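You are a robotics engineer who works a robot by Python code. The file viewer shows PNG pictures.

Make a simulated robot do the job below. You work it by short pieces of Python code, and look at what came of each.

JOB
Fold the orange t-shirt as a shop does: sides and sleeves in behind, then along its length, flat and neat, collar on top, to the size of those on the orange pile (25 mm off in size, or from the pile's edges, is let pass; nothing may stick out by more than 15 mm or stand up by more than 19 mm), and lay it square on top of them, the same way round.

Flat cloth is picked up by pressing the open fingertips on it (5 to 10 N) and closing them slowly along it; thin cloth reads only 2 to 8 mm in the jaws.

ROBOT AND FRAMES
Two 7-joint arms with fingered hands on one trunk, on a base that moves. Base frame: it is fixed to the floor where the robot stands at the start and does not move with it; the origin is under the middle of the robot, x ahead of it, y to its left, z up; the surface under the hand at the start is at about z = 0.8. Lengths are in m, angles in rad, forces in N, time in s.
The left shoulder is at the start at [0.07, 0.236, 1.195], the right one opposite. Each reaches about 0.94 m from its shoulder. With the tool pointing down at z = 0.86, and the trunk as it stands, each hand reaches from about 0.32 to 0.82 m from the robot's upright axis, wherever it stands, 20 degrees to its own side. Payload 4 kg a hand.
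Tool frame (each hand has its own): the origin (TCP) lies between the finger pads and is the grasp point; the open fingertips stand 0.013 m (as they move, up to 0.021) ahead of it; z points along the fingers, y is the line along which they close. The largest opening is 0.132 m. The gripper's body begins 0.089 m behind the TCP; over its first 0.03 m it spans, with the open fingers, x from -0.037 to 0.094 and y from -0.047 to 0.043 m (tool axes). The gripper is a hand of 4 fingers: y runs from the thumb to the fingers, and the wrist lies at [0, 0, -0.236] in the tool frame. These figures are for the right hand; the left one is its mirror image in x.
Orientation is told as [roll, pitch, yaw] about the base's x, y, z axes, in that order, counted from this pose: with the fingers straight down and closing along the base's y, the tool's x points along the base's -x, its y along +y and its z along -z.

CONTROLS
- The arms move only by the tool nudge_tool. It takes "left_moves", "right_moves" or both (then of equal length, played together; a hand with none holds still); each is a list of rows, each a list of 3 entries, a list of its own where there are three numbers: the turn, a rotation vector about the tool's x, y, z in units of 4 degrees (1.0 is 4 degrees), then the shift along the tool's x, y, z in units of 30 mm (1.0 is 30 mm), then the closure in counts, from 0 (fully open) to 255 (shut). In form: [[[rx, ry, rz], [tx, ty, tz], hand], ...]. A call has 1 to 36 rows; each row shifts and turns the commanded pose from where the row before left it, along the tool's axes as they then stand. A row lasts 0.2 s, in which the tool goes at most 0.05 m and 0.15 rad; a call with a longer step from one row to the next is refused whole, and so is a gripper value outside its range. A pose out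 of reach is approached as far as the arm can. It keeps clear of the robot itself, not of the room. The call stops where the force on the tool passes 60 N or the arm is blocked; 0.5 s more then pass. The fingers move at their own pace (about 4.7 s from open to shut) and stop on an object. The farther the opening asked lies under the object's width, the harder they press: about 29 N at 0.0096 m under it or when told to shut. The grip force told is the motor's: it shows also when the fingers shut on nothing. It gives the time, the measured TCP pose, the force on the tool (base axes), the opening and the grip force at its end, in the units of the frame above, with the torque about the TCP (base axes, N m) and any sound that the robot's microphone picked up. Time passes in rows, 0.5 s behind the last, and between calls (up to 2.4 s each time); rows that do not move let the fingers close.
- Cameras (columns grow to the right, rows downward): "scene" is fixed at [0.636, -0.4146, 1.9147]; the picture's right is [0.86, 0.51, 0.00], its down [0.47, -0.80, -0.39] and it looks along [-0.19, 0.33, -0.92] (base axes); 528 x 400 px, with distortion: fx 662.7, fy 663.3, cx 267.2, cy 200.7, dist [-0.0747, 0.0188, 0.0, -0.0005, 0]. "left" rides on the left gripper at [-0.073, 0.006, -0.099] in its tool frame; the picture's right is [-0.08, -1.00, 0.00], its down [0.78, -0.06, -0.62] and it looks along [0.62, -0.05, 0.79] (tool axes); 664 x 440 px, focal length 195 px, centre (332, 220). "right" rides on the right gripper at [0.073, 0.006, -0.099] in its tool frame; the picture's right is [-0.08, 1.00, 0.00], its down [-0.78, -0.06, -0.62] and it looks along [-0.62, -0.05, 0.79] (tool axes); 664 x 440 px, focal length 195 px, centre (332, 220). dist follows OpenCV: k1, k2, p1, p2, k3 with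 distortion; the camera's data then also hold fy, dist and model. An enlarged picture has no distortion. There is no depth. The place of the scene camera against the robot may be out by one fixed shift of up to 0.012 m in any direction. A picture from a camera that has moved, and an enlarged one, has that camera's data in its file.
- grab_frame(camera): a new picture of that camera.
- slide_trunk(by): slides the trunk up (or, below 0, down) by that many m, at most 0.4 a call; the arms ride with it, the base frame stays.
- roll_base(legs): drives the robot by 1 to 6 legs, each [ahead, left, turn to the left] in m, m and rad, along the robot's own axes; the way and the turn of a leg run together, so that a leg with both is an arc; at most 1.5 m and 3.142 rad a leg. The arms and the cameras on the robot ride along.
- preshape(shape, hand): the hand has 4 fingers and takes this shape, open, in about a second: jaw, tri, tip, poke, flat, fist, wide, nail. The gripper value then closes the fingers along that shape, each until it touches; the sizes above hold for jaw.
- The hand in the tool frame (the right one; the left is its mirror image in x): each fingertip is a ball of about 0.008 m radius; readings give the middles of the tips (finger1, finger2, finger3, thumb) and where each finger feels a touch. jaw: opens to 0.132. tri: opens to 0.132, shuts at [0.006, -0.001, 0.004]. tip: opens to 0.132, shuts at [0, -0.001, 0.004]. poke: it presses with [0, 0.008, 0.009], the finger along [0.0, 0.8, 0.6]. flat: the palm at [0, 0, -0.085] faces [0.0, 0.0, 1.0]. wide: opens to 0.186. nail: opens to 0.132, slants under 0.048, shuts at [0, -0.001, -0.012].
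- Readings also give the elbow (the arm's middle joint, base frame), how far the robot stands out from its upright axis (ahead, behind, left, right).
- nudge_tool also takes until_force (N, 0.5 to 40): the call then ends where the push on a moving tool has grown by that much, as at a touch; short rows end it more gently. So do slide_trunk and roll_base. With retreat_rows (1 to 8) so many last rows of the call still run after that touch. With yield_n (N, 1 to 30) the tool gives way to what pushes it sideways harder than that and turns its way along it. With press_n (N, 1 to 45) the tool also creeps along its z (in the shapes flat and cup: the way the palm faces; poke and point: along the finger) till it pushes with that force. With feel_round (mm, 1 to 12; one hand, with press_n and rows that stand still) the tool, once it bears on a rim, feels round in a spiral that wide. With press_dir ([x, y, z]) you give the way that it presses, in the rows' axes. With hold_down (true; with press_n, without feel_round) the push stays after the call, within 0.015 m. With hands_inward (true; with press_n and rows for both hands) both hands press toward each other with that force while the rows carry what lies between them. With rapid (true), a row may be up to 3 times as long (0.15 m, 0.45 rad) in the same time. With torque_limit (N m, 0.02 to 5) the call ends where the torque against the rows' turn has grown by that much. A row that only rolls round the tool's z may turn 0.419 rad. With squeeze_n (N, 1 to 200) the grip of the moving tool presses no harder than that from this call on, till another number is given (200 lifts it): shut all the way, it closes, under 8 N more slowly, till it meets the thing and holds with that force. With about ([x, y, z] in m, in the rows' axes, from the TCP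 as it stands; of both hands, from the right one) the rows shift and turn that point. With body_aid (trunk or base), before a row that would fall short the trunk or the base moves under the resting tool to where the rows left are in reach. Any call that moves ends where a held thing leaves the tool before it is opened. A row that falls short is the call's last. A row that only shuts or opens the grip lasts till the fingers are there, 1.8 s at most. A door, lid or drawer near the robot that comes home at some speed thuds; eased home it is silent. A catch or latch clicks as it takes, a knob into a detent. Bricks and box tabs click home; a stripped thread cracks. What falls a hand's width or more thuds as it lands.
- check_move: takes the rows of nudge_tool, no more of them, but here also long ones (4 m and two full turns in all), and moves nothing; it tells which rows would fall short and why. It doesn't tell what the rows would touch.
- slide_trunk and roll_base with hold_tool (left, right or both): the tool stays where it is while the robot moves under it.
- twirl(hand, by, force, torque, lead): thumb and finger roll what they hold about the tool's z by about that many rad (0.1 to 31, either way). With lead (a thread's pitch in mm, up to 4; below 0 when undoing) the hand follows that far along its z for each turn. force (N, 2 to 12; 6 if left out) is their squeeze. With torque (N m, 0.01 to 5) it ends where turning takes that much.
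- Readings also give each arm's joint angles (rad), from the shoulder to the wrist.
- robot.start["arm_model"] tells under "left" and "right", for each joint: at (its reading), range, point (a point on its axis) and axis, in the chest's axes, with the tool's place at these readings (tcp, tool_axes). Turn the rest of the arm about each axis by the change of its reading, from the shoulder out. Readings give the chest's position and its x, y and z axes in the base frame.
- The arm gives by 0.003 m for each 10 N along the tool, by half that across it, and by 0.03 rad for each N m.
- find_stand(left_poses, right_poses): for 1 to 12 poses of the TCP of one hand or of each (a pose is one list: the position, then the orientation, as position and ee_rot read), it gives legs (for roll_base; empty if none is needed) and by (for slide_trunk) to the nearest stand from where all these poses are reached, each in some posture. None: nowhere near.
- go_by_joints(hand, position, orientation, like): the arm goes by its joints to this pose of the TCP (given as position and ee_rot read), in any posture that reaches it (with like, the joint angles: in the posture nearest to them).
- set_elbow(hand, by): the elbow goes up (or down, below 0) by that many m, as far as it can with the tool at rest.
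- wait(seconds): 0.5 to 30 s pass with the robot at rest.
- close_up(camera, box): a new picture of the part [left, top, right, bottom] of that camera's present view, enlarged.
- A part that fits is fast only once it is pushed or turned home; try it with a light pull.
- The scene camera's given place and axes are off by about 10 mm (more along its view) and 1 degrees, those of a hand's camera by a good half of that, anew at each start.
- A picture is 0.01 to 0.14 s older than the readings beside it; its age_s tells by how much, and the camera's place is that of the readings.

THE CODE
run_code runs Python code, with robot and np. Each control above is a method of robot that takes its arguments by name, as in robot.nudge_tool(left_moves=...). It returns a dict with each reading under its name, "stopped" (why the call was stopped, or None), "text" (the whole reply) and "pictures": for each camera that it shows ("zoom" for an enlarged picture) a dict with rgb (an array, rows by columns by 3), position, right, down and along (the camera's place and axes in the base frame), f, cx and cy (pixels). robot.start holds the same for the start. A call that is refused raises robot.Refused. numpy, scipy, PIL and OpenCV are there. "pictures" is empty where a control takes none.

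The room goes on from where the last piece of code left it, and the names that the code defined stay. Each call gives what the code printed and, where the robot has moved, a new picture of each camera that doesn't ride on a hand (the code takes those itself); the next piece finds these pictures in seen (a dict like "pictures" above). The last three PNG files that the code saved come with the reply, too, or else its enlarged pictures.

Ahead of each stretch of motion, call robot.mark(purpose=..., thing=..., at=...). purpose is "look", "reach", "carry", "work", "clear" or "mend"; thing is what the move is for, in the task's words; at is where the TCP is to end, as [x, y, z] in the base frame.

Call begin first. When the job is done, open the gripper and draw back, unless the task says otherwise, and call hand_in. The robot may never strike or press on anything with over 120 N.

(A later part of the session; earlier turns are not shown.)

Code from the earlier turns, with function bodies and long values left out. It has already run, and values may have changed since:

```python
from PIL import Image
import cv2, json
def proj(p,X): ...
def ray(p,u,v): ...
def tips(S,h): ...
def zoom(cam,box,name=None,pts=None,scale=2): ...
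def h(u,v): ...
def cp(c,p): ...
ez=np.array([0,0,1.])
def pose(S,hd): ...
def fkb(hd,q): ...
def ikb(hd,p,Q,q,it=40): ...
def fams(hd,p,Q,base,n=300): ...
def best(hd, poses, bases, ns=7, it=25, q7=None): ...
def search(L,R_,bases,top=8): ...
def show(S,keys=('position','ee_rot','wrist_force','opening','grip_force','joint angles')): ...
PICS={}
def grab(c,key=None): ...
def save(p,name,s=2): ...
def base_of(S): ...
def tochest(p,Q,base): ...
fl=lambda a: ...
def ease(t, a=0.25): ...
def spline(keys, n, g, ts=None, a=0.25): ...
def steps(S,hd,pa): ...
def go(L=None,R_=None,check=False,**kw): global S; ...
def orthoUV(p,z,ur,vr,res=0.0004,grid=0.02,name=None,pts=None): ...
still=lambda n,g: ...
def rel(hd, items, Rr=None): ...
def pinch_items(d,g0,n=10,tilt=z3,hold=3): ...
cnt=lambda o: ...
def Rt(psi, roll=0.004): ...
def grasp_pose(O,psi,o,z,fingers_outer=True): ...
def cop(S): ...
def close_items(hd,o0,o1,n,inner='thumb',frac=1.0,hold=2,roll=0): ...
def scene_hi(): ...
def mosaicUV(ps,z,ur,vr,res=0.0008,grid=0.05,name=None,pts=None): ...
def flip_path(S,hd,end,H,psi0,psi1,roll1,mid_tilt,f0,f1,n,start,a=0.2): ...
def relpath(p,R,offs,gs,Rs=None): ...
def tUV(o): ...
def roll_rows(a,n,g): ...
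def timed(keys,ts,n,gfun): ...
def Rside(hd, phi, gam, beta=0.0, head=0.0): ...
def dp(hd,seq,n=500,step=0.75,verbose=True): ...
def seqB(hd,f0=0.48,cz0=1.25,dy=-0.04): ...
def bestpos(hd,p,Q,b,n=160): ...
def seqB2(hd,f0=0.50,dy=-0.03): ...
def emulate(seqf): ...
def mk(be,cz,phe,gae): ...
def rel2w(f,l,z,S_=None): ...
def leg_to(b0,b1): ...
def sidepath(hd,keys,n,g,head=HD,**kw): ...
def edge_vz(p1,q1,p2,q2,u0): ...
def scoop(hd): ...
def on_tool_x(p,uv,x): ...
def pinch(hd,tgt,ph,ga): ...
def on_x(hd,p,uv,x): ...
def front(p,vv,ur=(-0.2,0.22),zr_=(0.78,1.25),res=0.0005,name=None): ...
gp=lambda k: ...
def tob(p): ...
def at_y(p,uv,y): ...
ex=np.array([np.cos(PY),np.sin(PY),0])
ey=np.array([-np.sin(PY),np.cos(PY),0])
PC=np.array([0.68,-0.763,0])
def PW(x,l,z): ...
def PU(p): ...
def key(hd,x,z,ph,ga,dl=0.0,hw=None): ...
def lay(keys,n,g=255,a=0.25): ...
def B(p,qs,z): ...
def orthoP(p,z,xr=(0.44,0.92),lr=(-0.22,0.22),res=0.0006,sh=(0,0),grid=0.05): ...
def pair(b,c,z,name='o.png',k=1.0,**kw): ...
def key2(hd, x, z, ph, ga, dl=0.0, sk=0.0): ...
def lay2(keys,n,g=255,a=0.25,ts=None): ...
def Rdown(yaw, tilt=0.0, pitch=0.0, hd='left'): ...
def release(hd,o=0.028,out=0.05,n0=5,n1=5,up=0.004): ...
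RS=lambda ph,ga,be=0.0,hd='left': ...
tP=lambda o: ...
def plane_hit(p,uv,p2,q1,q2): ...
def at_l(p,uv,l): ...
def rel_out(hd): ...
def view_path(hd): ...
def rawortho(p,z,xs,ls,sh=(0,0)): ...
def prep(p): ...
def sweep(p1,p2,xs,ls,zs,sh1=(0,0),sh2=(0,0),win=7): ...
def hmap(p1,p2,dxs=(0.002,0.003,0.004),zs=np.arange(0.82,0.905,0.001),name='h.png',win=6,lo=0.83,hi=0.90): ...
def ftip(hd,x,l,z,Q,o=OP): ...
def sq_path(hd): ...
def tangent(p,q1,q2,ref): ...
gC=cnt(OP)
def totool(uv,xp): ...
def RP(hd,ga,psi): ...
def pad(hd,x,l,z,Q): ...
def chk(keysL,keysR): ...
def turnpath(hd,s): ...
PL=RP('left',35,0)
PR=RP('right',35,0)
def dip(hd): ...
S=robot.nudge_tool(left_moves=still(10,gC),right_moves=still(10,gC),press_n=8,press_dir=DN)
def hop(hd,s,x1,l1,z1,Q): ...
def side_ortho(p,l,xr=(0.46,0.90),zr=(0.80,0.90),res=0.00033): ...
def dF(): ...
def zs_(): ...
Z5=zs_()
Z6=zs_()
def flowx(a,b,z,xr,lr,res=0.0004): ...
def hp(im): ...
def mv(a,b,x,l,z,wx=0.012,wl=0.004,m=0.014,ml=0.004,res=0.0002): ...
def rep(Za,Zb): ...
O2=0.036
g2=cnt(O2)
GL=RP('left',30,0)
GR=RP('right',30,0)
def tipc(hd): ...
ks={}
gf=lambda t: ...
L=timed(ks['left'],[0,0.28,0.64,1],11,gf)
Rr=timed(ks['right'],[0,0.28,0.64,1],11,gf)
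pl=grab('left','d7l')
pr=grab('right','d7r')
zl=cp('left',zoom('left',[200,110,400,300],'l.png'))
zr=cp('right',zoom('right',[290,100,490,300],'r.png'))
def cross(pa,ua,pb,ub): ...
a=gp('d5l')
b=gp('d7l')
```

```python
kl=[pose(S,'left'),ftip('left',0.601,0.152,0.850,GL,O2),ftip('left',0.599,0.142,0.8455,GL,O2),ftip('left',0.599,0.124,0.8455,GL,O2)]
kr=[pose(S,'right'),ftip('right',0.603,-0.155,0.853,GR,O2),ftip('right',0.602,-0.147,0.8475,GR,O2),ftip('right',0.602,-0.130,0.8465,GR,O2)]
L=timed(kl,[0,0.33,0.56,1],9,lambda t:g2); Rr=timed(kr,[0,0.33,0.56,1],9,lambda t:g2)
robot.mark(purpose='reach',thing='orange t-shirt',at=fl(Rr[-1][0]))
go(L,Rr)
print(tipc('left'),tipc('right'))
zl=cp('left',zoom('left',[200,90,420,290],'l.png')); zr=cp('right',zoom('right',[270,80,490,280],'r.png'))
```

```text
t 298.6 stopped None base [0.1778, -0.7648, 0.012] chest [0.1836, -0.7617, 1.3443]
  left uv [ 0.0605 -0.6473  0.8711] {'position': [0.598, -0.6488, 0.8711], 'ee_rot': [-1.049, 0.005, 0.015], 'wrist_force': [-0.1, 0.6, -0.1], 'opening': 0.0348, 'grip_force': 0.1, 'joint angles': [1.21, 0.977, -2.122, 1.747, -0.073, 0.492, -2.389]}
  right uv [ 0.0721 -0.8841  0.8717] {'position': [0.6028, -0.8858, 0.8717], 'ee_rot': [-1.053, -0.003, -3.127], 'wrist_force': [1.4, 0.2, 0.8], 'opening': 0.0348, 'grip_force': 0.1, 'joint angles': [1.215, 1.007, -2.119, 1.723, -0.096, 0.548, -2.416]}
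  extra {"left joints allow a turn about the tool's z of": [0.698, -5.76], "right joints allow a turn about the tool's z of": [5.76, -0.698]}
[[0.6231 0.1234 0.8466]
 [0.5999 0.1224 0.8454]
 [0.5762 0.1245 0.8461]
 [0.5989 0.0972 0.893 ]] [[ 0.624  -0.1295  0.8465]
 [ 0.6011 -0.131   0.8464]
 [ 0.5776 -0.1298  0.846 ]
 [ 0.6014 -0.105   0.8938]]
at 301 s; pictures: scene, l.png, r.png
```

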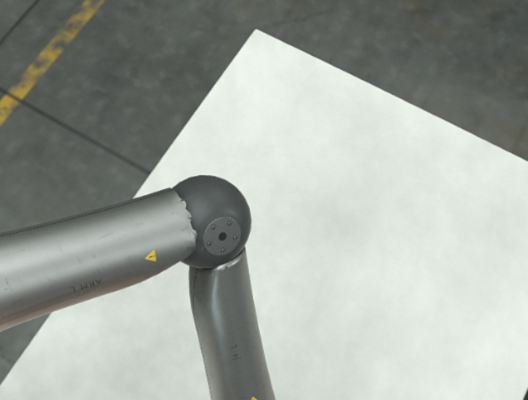

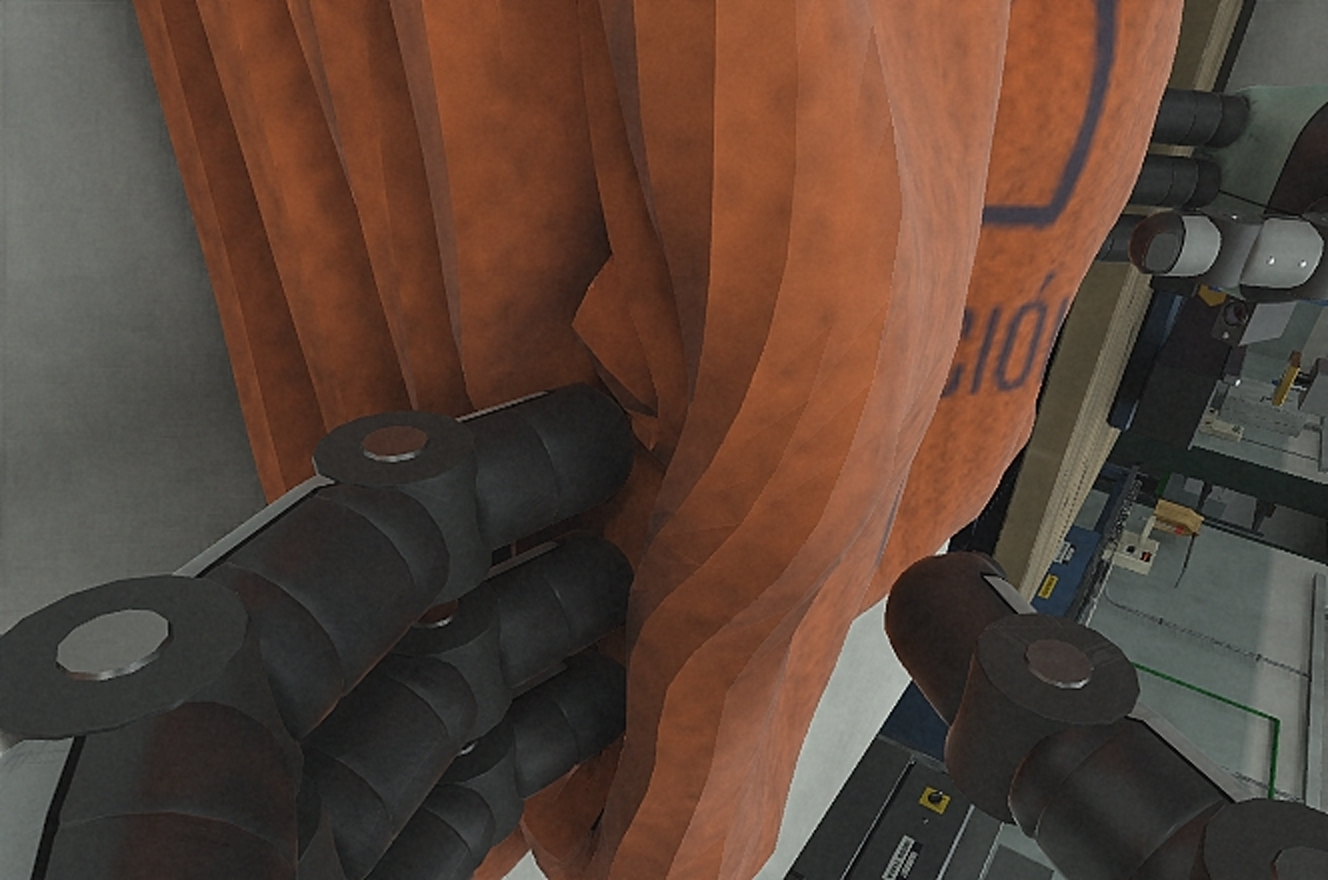

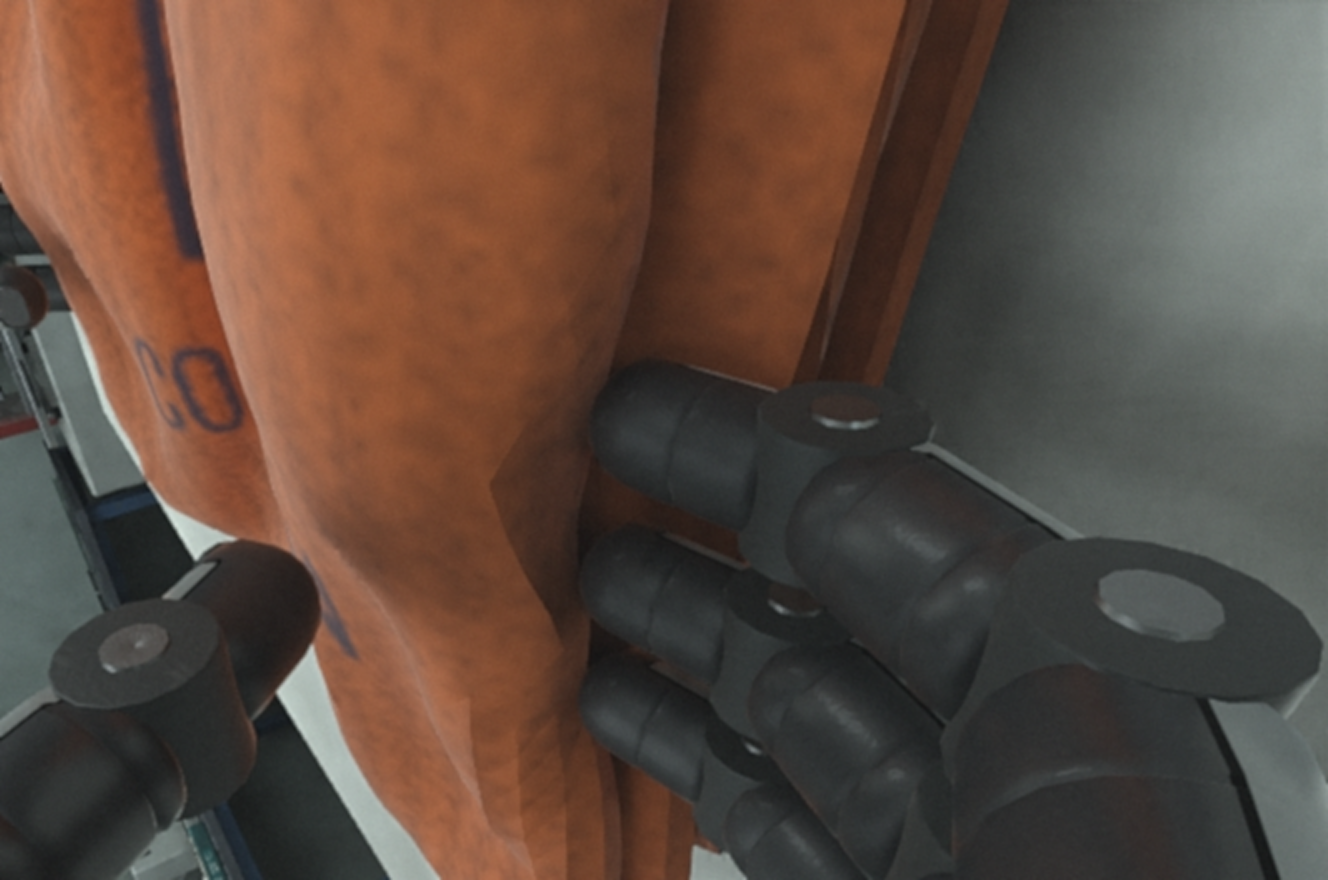

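```python
print(tipc('left')[1],tipc('right')[1])
kl=[pose(S,'left'),ftip('left',0.599,0.122,0.8435,GL,O2),ftip('left',0.599,0.117,0.8435,GL,O2)]
kr=[pose(S,'right'),ftip('right',0.602,-0.131,0.8405,GR,O2),ftip('right',0.602,-0.122,0.8400,GR,O2)]
L=timed(kl,[0,0.5,1],5,lambda t:g2); Rr=timed(kr,[0,0.5,1],5,lambda t:g2)
robot.mark(purpose='reach',thing='orange t-shirt',at=fl(Rr[-1][0]))
go(L,Rr)
print(tipc('left'),tipc('right'))
zl=cp('left',zoom('left',[200,90,420,290],'l.png')); zr=cp('right',zoom('right',[270,80,490,280],'r.png'))
```

```text
[0.5999 0.1224 0.8454] [ 0.6011 -0.131   0.8464]
t 302.5 stopped None base [0.1778, -0.7648, 0.012] chest [0.1837, -0.7616, 1.3443]
  left uv [ 0.0602 -0.6537  0.8685] {'position': [0.5975, -0.6552, 0.8685], 'ee_rot': [-1.044, -0.002, 0.014], 'wrist_force': [-0.1, 0.8, 0.0], 'opening': 0.0351, 'grip_force': 0.0, 'joint angles': [1.203, 0.965, -2.121, 1.751, -0.07, 0.471, -2.391]}
  right uv [ 0.0728 -0.8758  0.8646] {'position': [0.6037, -0.8775, 0.8646], 'ee_rot': [-1.042, 0.0, -3.128], 'wrist_force': [1.3, -0.2, 1.0], 'opening': 0.0348, 'grip_force': 0.0, 'joint angles': [1.199, 0.984, -2.114, 1.714, -0.089, 0.524, -2.414]}
  extra {"left joints allow a turn about the tool's z of": [0.698, -5.76], "right joints allow a turn about the tool's z of": [5.76, -0.698]}
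[[0.6226 0.1171 0.8442]
 [0.5996 0.1162 0.8428]
 [0.5758 0.1182 0.8434]
 [0.5982 0.0907 0.8903]] [[ 0.6251 -0.1215  0.8395]
 [ 0.6022 -0.123   0.8394]
 [ 0.5788 -0.1225  0.8395]
 [ 0.6024 -0.0965  0.8865]]
at 303 s; pictures: scene, l.png, r.png
```

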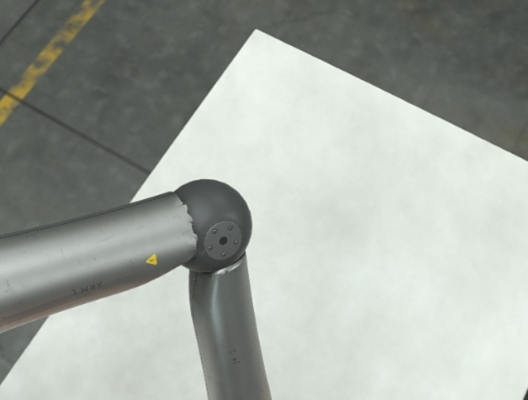

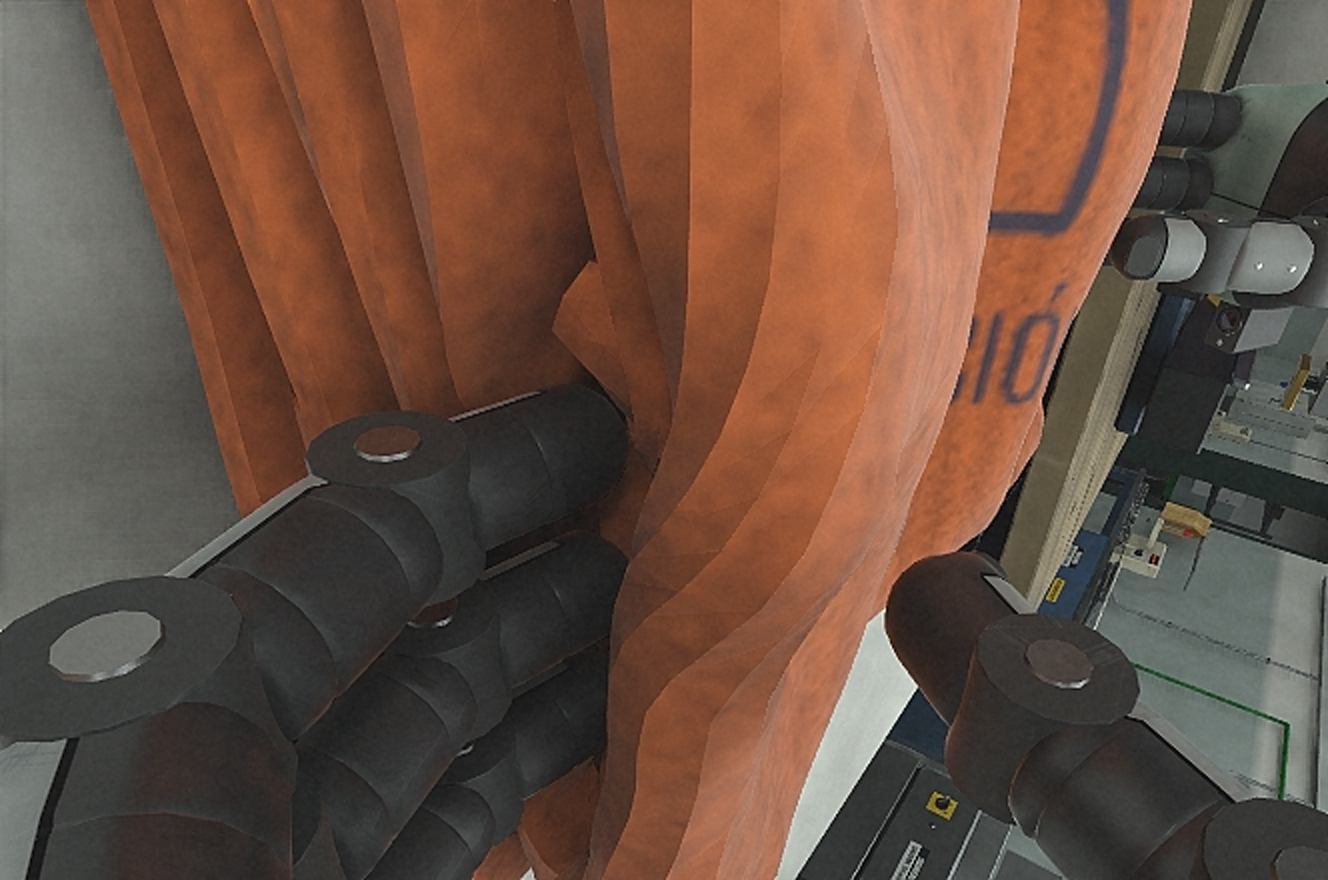

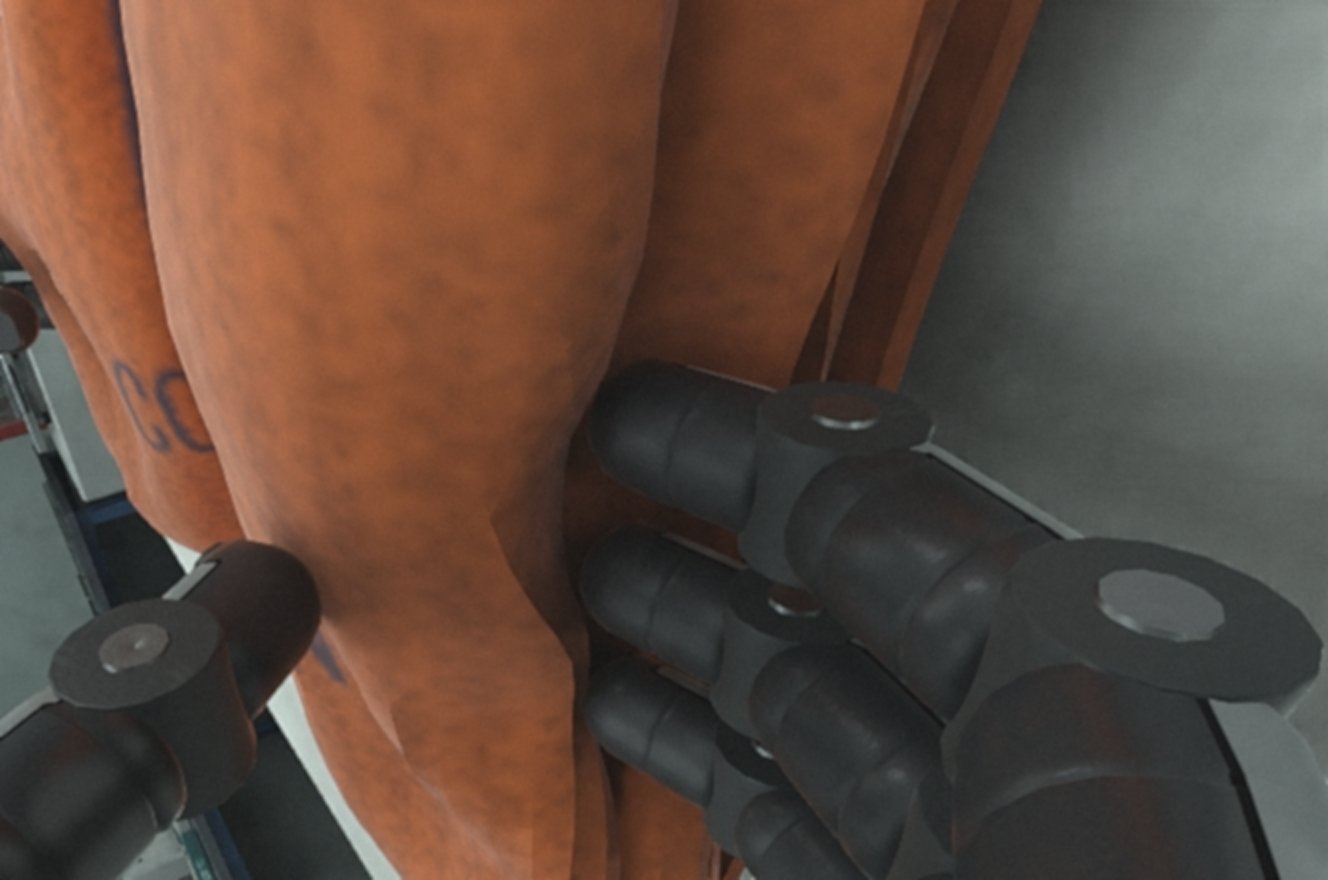

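```python
robot.mark(purpose='work',thing='orange t-shirt',at=fl(pose(S,'right')[0]))
S=robot.nudge_tool(left_moves=still(3,255),right_moves=still(3,255),squeeze_n=8); show(S)
print(tipc('left'),tipc('right'))
zl=cp('left',zoom('left',[200,90,420,290],'l.png')); zr=cp('right',zoom('right',[270,80,490,280],'r.png'))
```

```text
t 305.9 stopped None base [0.1778, -0.7648, 0.012] chest [0.1837, -0.7616, 1.3443]
  left uv [ 0.0601 -0.6536  0.8684] {'position': [0.5974, -0.6551, 0.8684], 'ee_rot': [-1.045, -0.002, 0.014], 'wrist_force': [0.0, 0.4, -0.3], 'opening': 0.0, 'grip_force': 7.8, 'joint angles': [1.203, 0.965, -2.121, 1.751, -0.068, 0.471, -2.391]}
  right uv [ 0.0728 -0.8758  0.8644] {'position': [0.6037, -0.8775, 0.8644], 'ee_rot': [-1.044, 0.0, -3.128], 'wrist_force': [1.3, 0.9, 0.5], 'opening': 0.0, 'grip_force': 7.9, 'joint angles': [1.199, 0.983, -2.114, 1.712, -0.089, 0.525, -2.414]}
  extra {'left_mean force': [-0.08, 0.41, -0.29], 'right_mean force': [1.37, 0.63, 0.59], "left joints allow a turn about the tool's z of": [0.698, -5.76], "right joints allow a turn about the tool's z of": [5.76, -0.698]}
[[0.6215 0.1059 0.8639]
 [0.598  0.1072 0.8565]
 [0.5752 0.1062 0.8654]
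 [0.5988 0.0998 0.8748]] [[ 0.626  -0.1108  0.8589]
 [ 0.6023 -0.1125  0.8526]
 [ 0.579  -0.1102  0.8601]
 [ 0.6021 -0.1024  0.8718]]
at 306 s; pictures: scene, l.png, r.png
```

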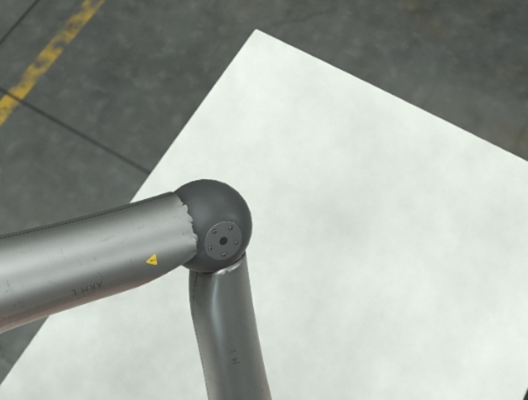

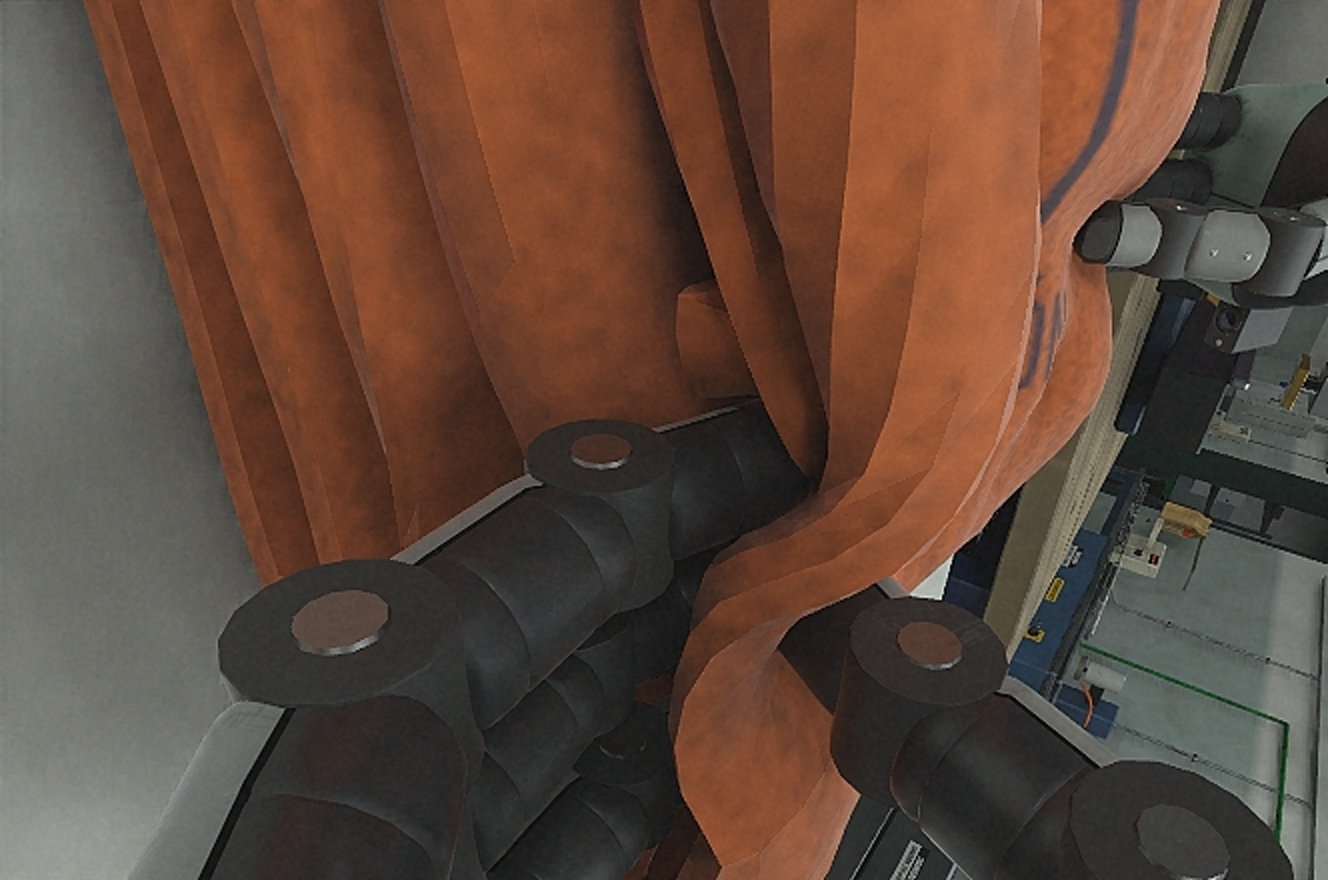

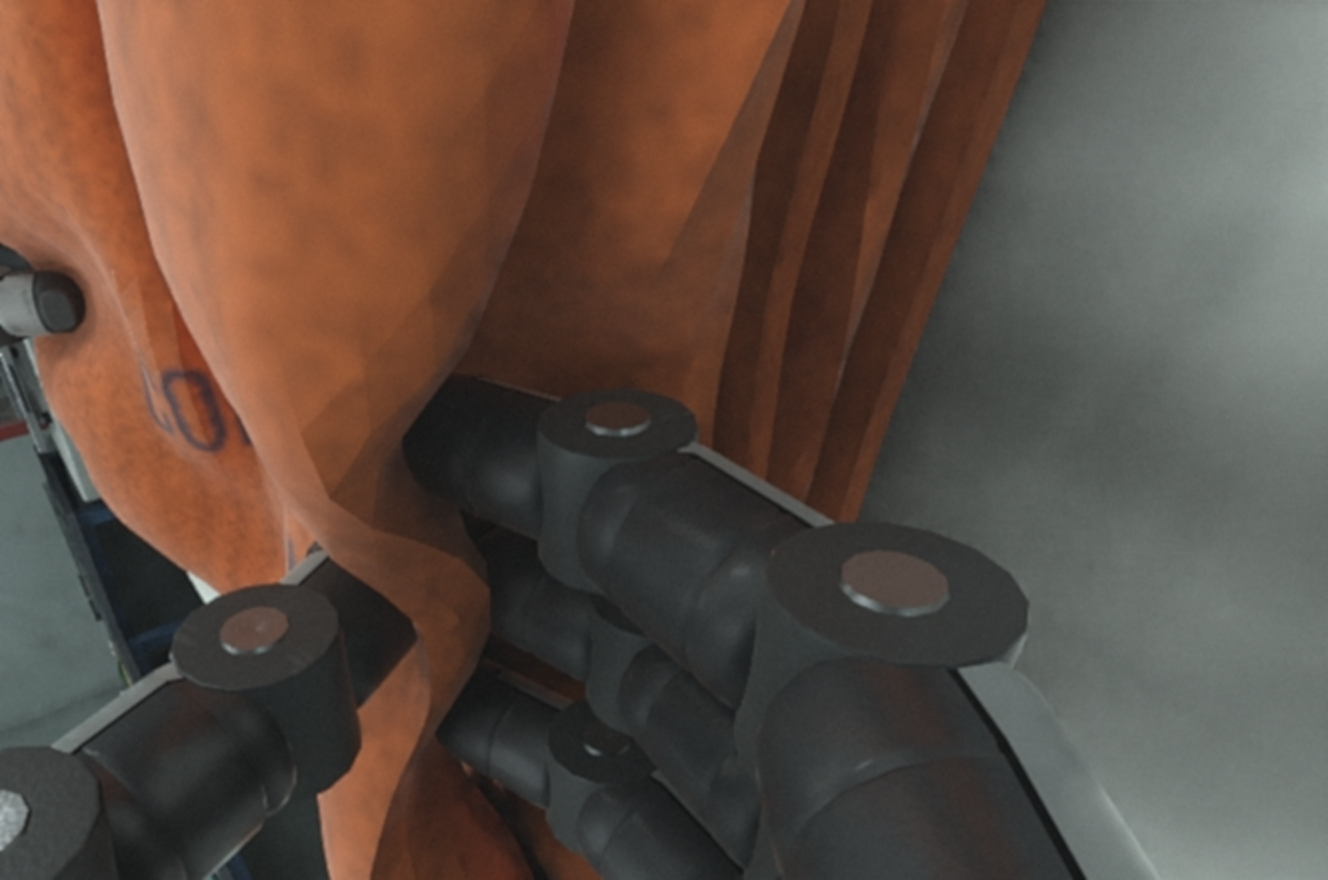

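```python
def zs2(): return dict(l=cp('left',zoom('left',[170,0,440,180])),r=cp('right',zoom('right',[220,0,490,180])))
Z8=zs2(); F0={hd:np.array(S[hd+'_wrist_force']) for hd in('left','right')}
ks={}
for hd,s,dl_ in(('left',1,0.0),('right',-1,-0.005)):
    p,Q=pose(S,hd)
    ks[hd]=[(p,Q),(p+0.009*ez-0.003*ex+dl_*ey,Q),(p+0.010*ez-0.018*ex+dl_*ey,Q)]
L=timed(ks['left'],[0,0.4,1],7,lambda t:255); Rr=timed(ks['right'],[0,0.4,1],7,lambda t:255)
robot.mark(purpose='work',thing='orange t-shirt',at=fl(Rr[-1][0]))
go(L,Rr); dF()
Z9=zs2(); pl=grab('left','d9l'); pr=grab('right','d9r'); save(pl,'l.png'); save(pr,'r.png')
Image.fromarray(np.vstack([np.hstack([Z8['l']['rgb'],Z8['r']['rgb']]),np.hstack([Z9['l']['rgb'],Z9['r']['rgb']])])).save('o.png')
kw=dict(m=0.024,ml=0.007,wx=0.010)
print('pile L',mv(Z8['l'],Z9['l'],0.655,0.128,0.832,wl=0.005,**kw))
print('top L',mv(Z8['l'],Z9['l'],0.665,0.115,0.875,wl=0.006,**kw))
print('far top R',mv(Z8['l'],Z9['l'],0.69,-0.09,0.868,wl=0.02,**kw),'far top L',mv(Z8['r'],Z9['r'],0.68,0.07,0.868,wl=0.02,**kw))
print('top R',mv(Z8['r'],Z9['r'],0.668,-0.118,0.868,wl=0.008,**kw),'lower R',mv(Z8['r'],Z9['r'],0.66,-0.134,0.843,wl=0.004,**kw),'pile R',mv(Z8['r'],Z9['r'],0.655,-0.136,0.812,wl=0.004,**kw))
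```

```text
t 307.8 stopped None base [0.1778, -0.7648, 0.012] chest [0.1836, -0.7614, 1.3455]
  left uv [ 0.042  -0.6546  0.8778] {'position': [0.5793, -0.6555, 0.8778], 'ee_rot': [-1.044, -0.002, 0.015], 'wrist_force': [0.4, 0.0, -0.6], 'opening': 0.0, 'grip_force': 7.8, 'joint angles': [1.227, 1.002, -2.154, 1.822, -0.061, 0.435, -2.402]}
  right uv [ 0.0552 -0.8817  0.8743] {'position': [0.5859, -0.8829, 0.8743], 'ee_rot': [-1.044, 0.0, -3.129], 'wrist_force': [1.6, 1.1, 0.1], 'opening': 0.0, 'grip_force': 8.1, 'joint angles': [1.21, 1.037, -2.124, 1.782, -0.101, 0.503, -2.436]}
  extra {"left joints allow a turn about the tool's z of": [0.698, -5.585], "right joints allow a turn about the tool's z of": [5.76, -0.698]}
dip [0.5807 0.1348 0.857 ] [ 0.5843 -0.1446  0.8535] dF [array([ 0.4, -0.4, -0.3]), array([ 0.3,  0.2, -0.4])]
pile L (np.float64(14.6), np.float64(-3.6), 0.55)
top L (np.float64(23.4), np.float64(6.8), 0.64)
far top R (np.float64(-1.0), np.float64(1.2), 0.28) far top L (np.float64(-4.6), np.float64(6.8), 0.44)
top R (np.float64(-18.6), np.float64(7.0), 0.37) lower R (np.float64(-23.4), np.float64(-6.8), 0.54) pile R (np.float64(-1.6), np.float64(0.0), 0.61)
at 309 s; pictures: scene, l.png, r.png, o.png
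```

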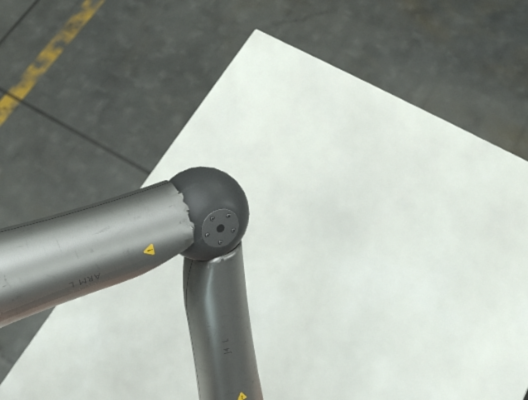

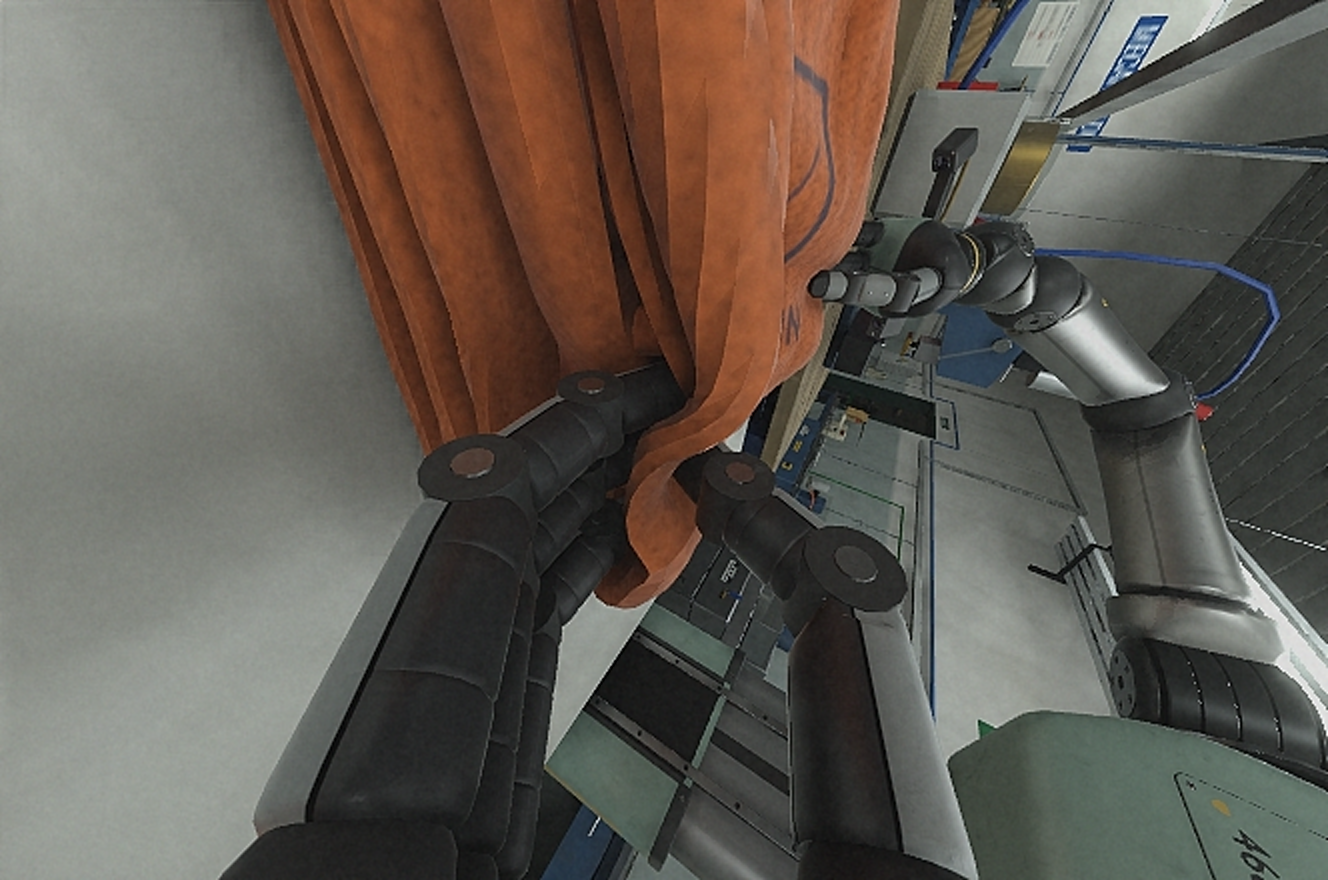

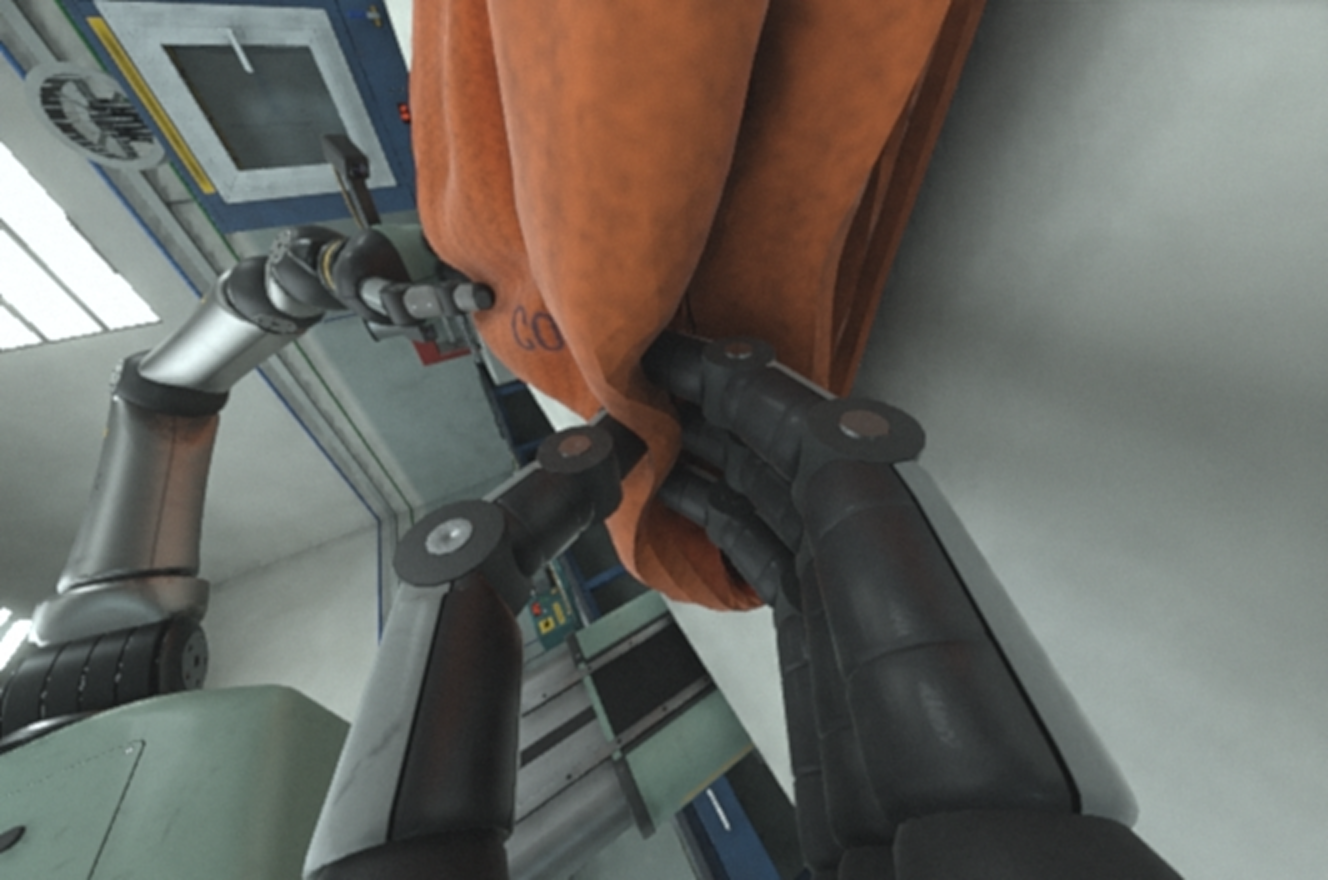

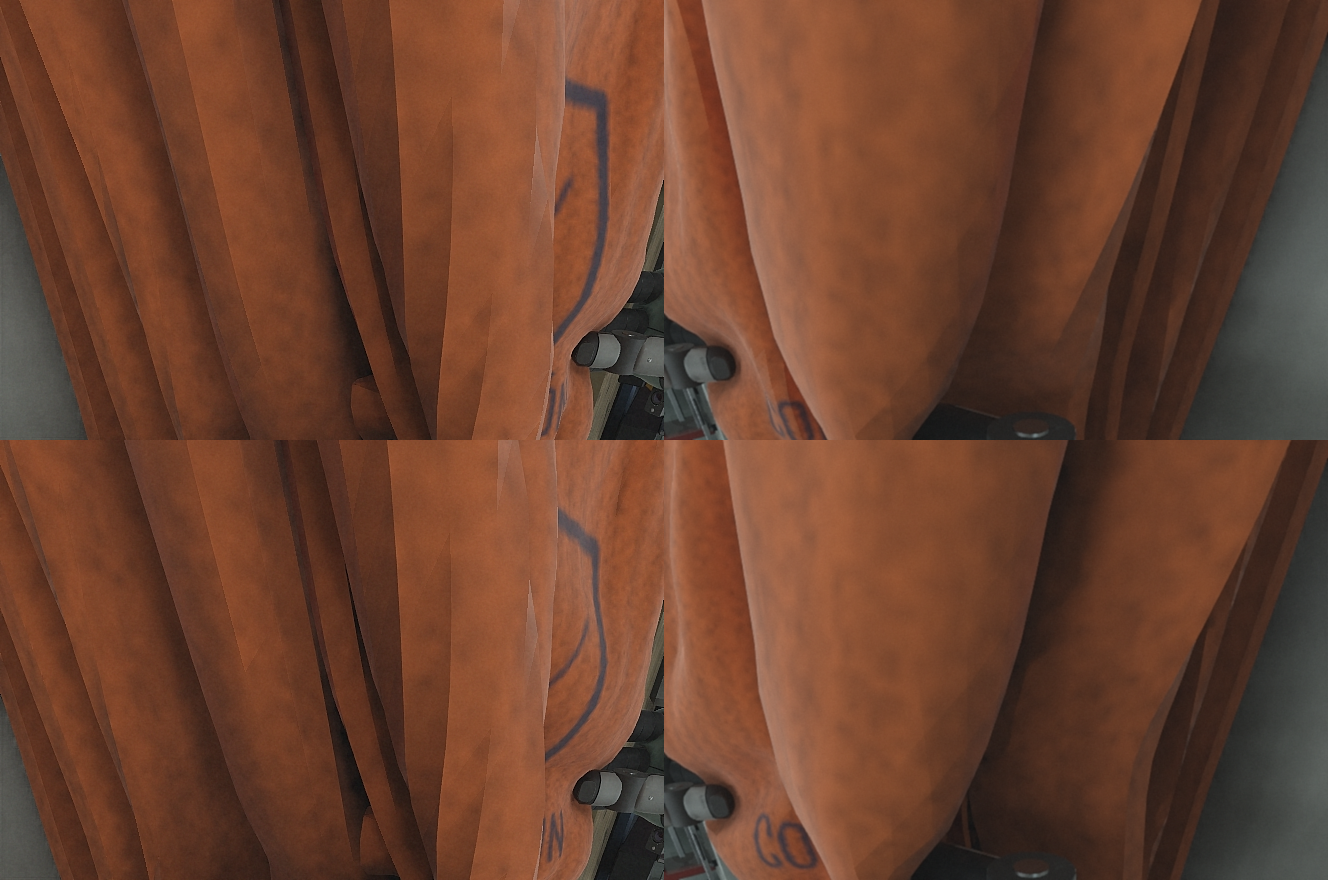

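```python
for k,P_ in(('l',PW(0.635,0.118,0.845)),('r',PW(0.645,-0.135,0.84))):
    print(k,[np.round(proj(Z[k],P_[None])[0][0]) for Z in(Z8,Z9)])
def enh(im):
    g=np.log(im[...,0].astype(np.float32)+im[...,1]+10); d=cv2.GaussianBlur(g,(0,0),1.5)-cv2.GaussianBlur(g,(0,0),12)
    return np.clip(128+d*1500,0,255).astype(np.uint8)
ims=[]
for k,z,lr in(('l',0.838,(0.09,0.16)),('r',0.842,(-0.175,-0.105))):
    for Z in(Z8,Z9):
        o=orthoP(Z[k],z,xr=(0.59,0.71),lr=lr,res=0.00022,grid=10); ims.append(np.vstack([o,np.repeat(enh(o)[...,None],3,2)]))
Image.fromarray(np.hstack(ims)).save('o.png')
```

```text
l [array([291., 418.]), array([246., 317.])]
r [array([443., 354.]), array([478., 224.])]
at 309 s; pictures: o.png
```

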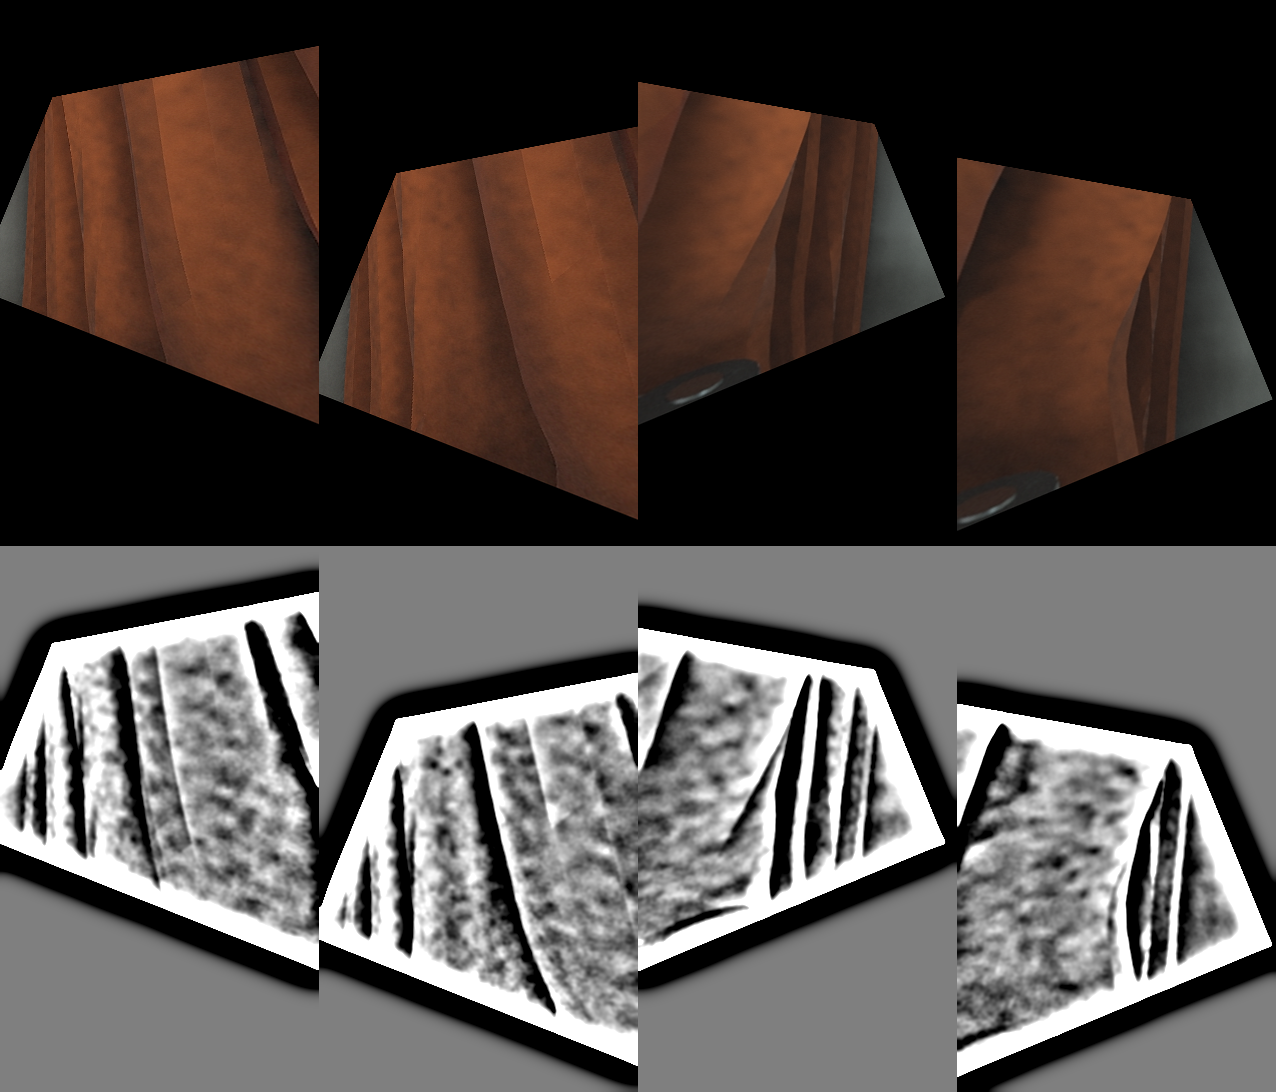

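```python
def bright(name,gam=0.6):
    im=np.array(Image.open(name)).astype(np.float32)/255; Image.fromarray((np.clip(im**gam*1.1,0,1)*255).astype(np.uint8)).save(name)
zl=cp('left',zoom('left',[190,100,390,320],'l.png')); bright('l.png'); zr=cp('right',zoom('right',[280,100,480,320],'r.png')); bright('r.png')
zl2=cp('left',zoom('left',[120,0,360,160],'l2.png')); bright('l2.png')
```

```text
at 309 s; pictures: l.png, r.png, l2.png
```

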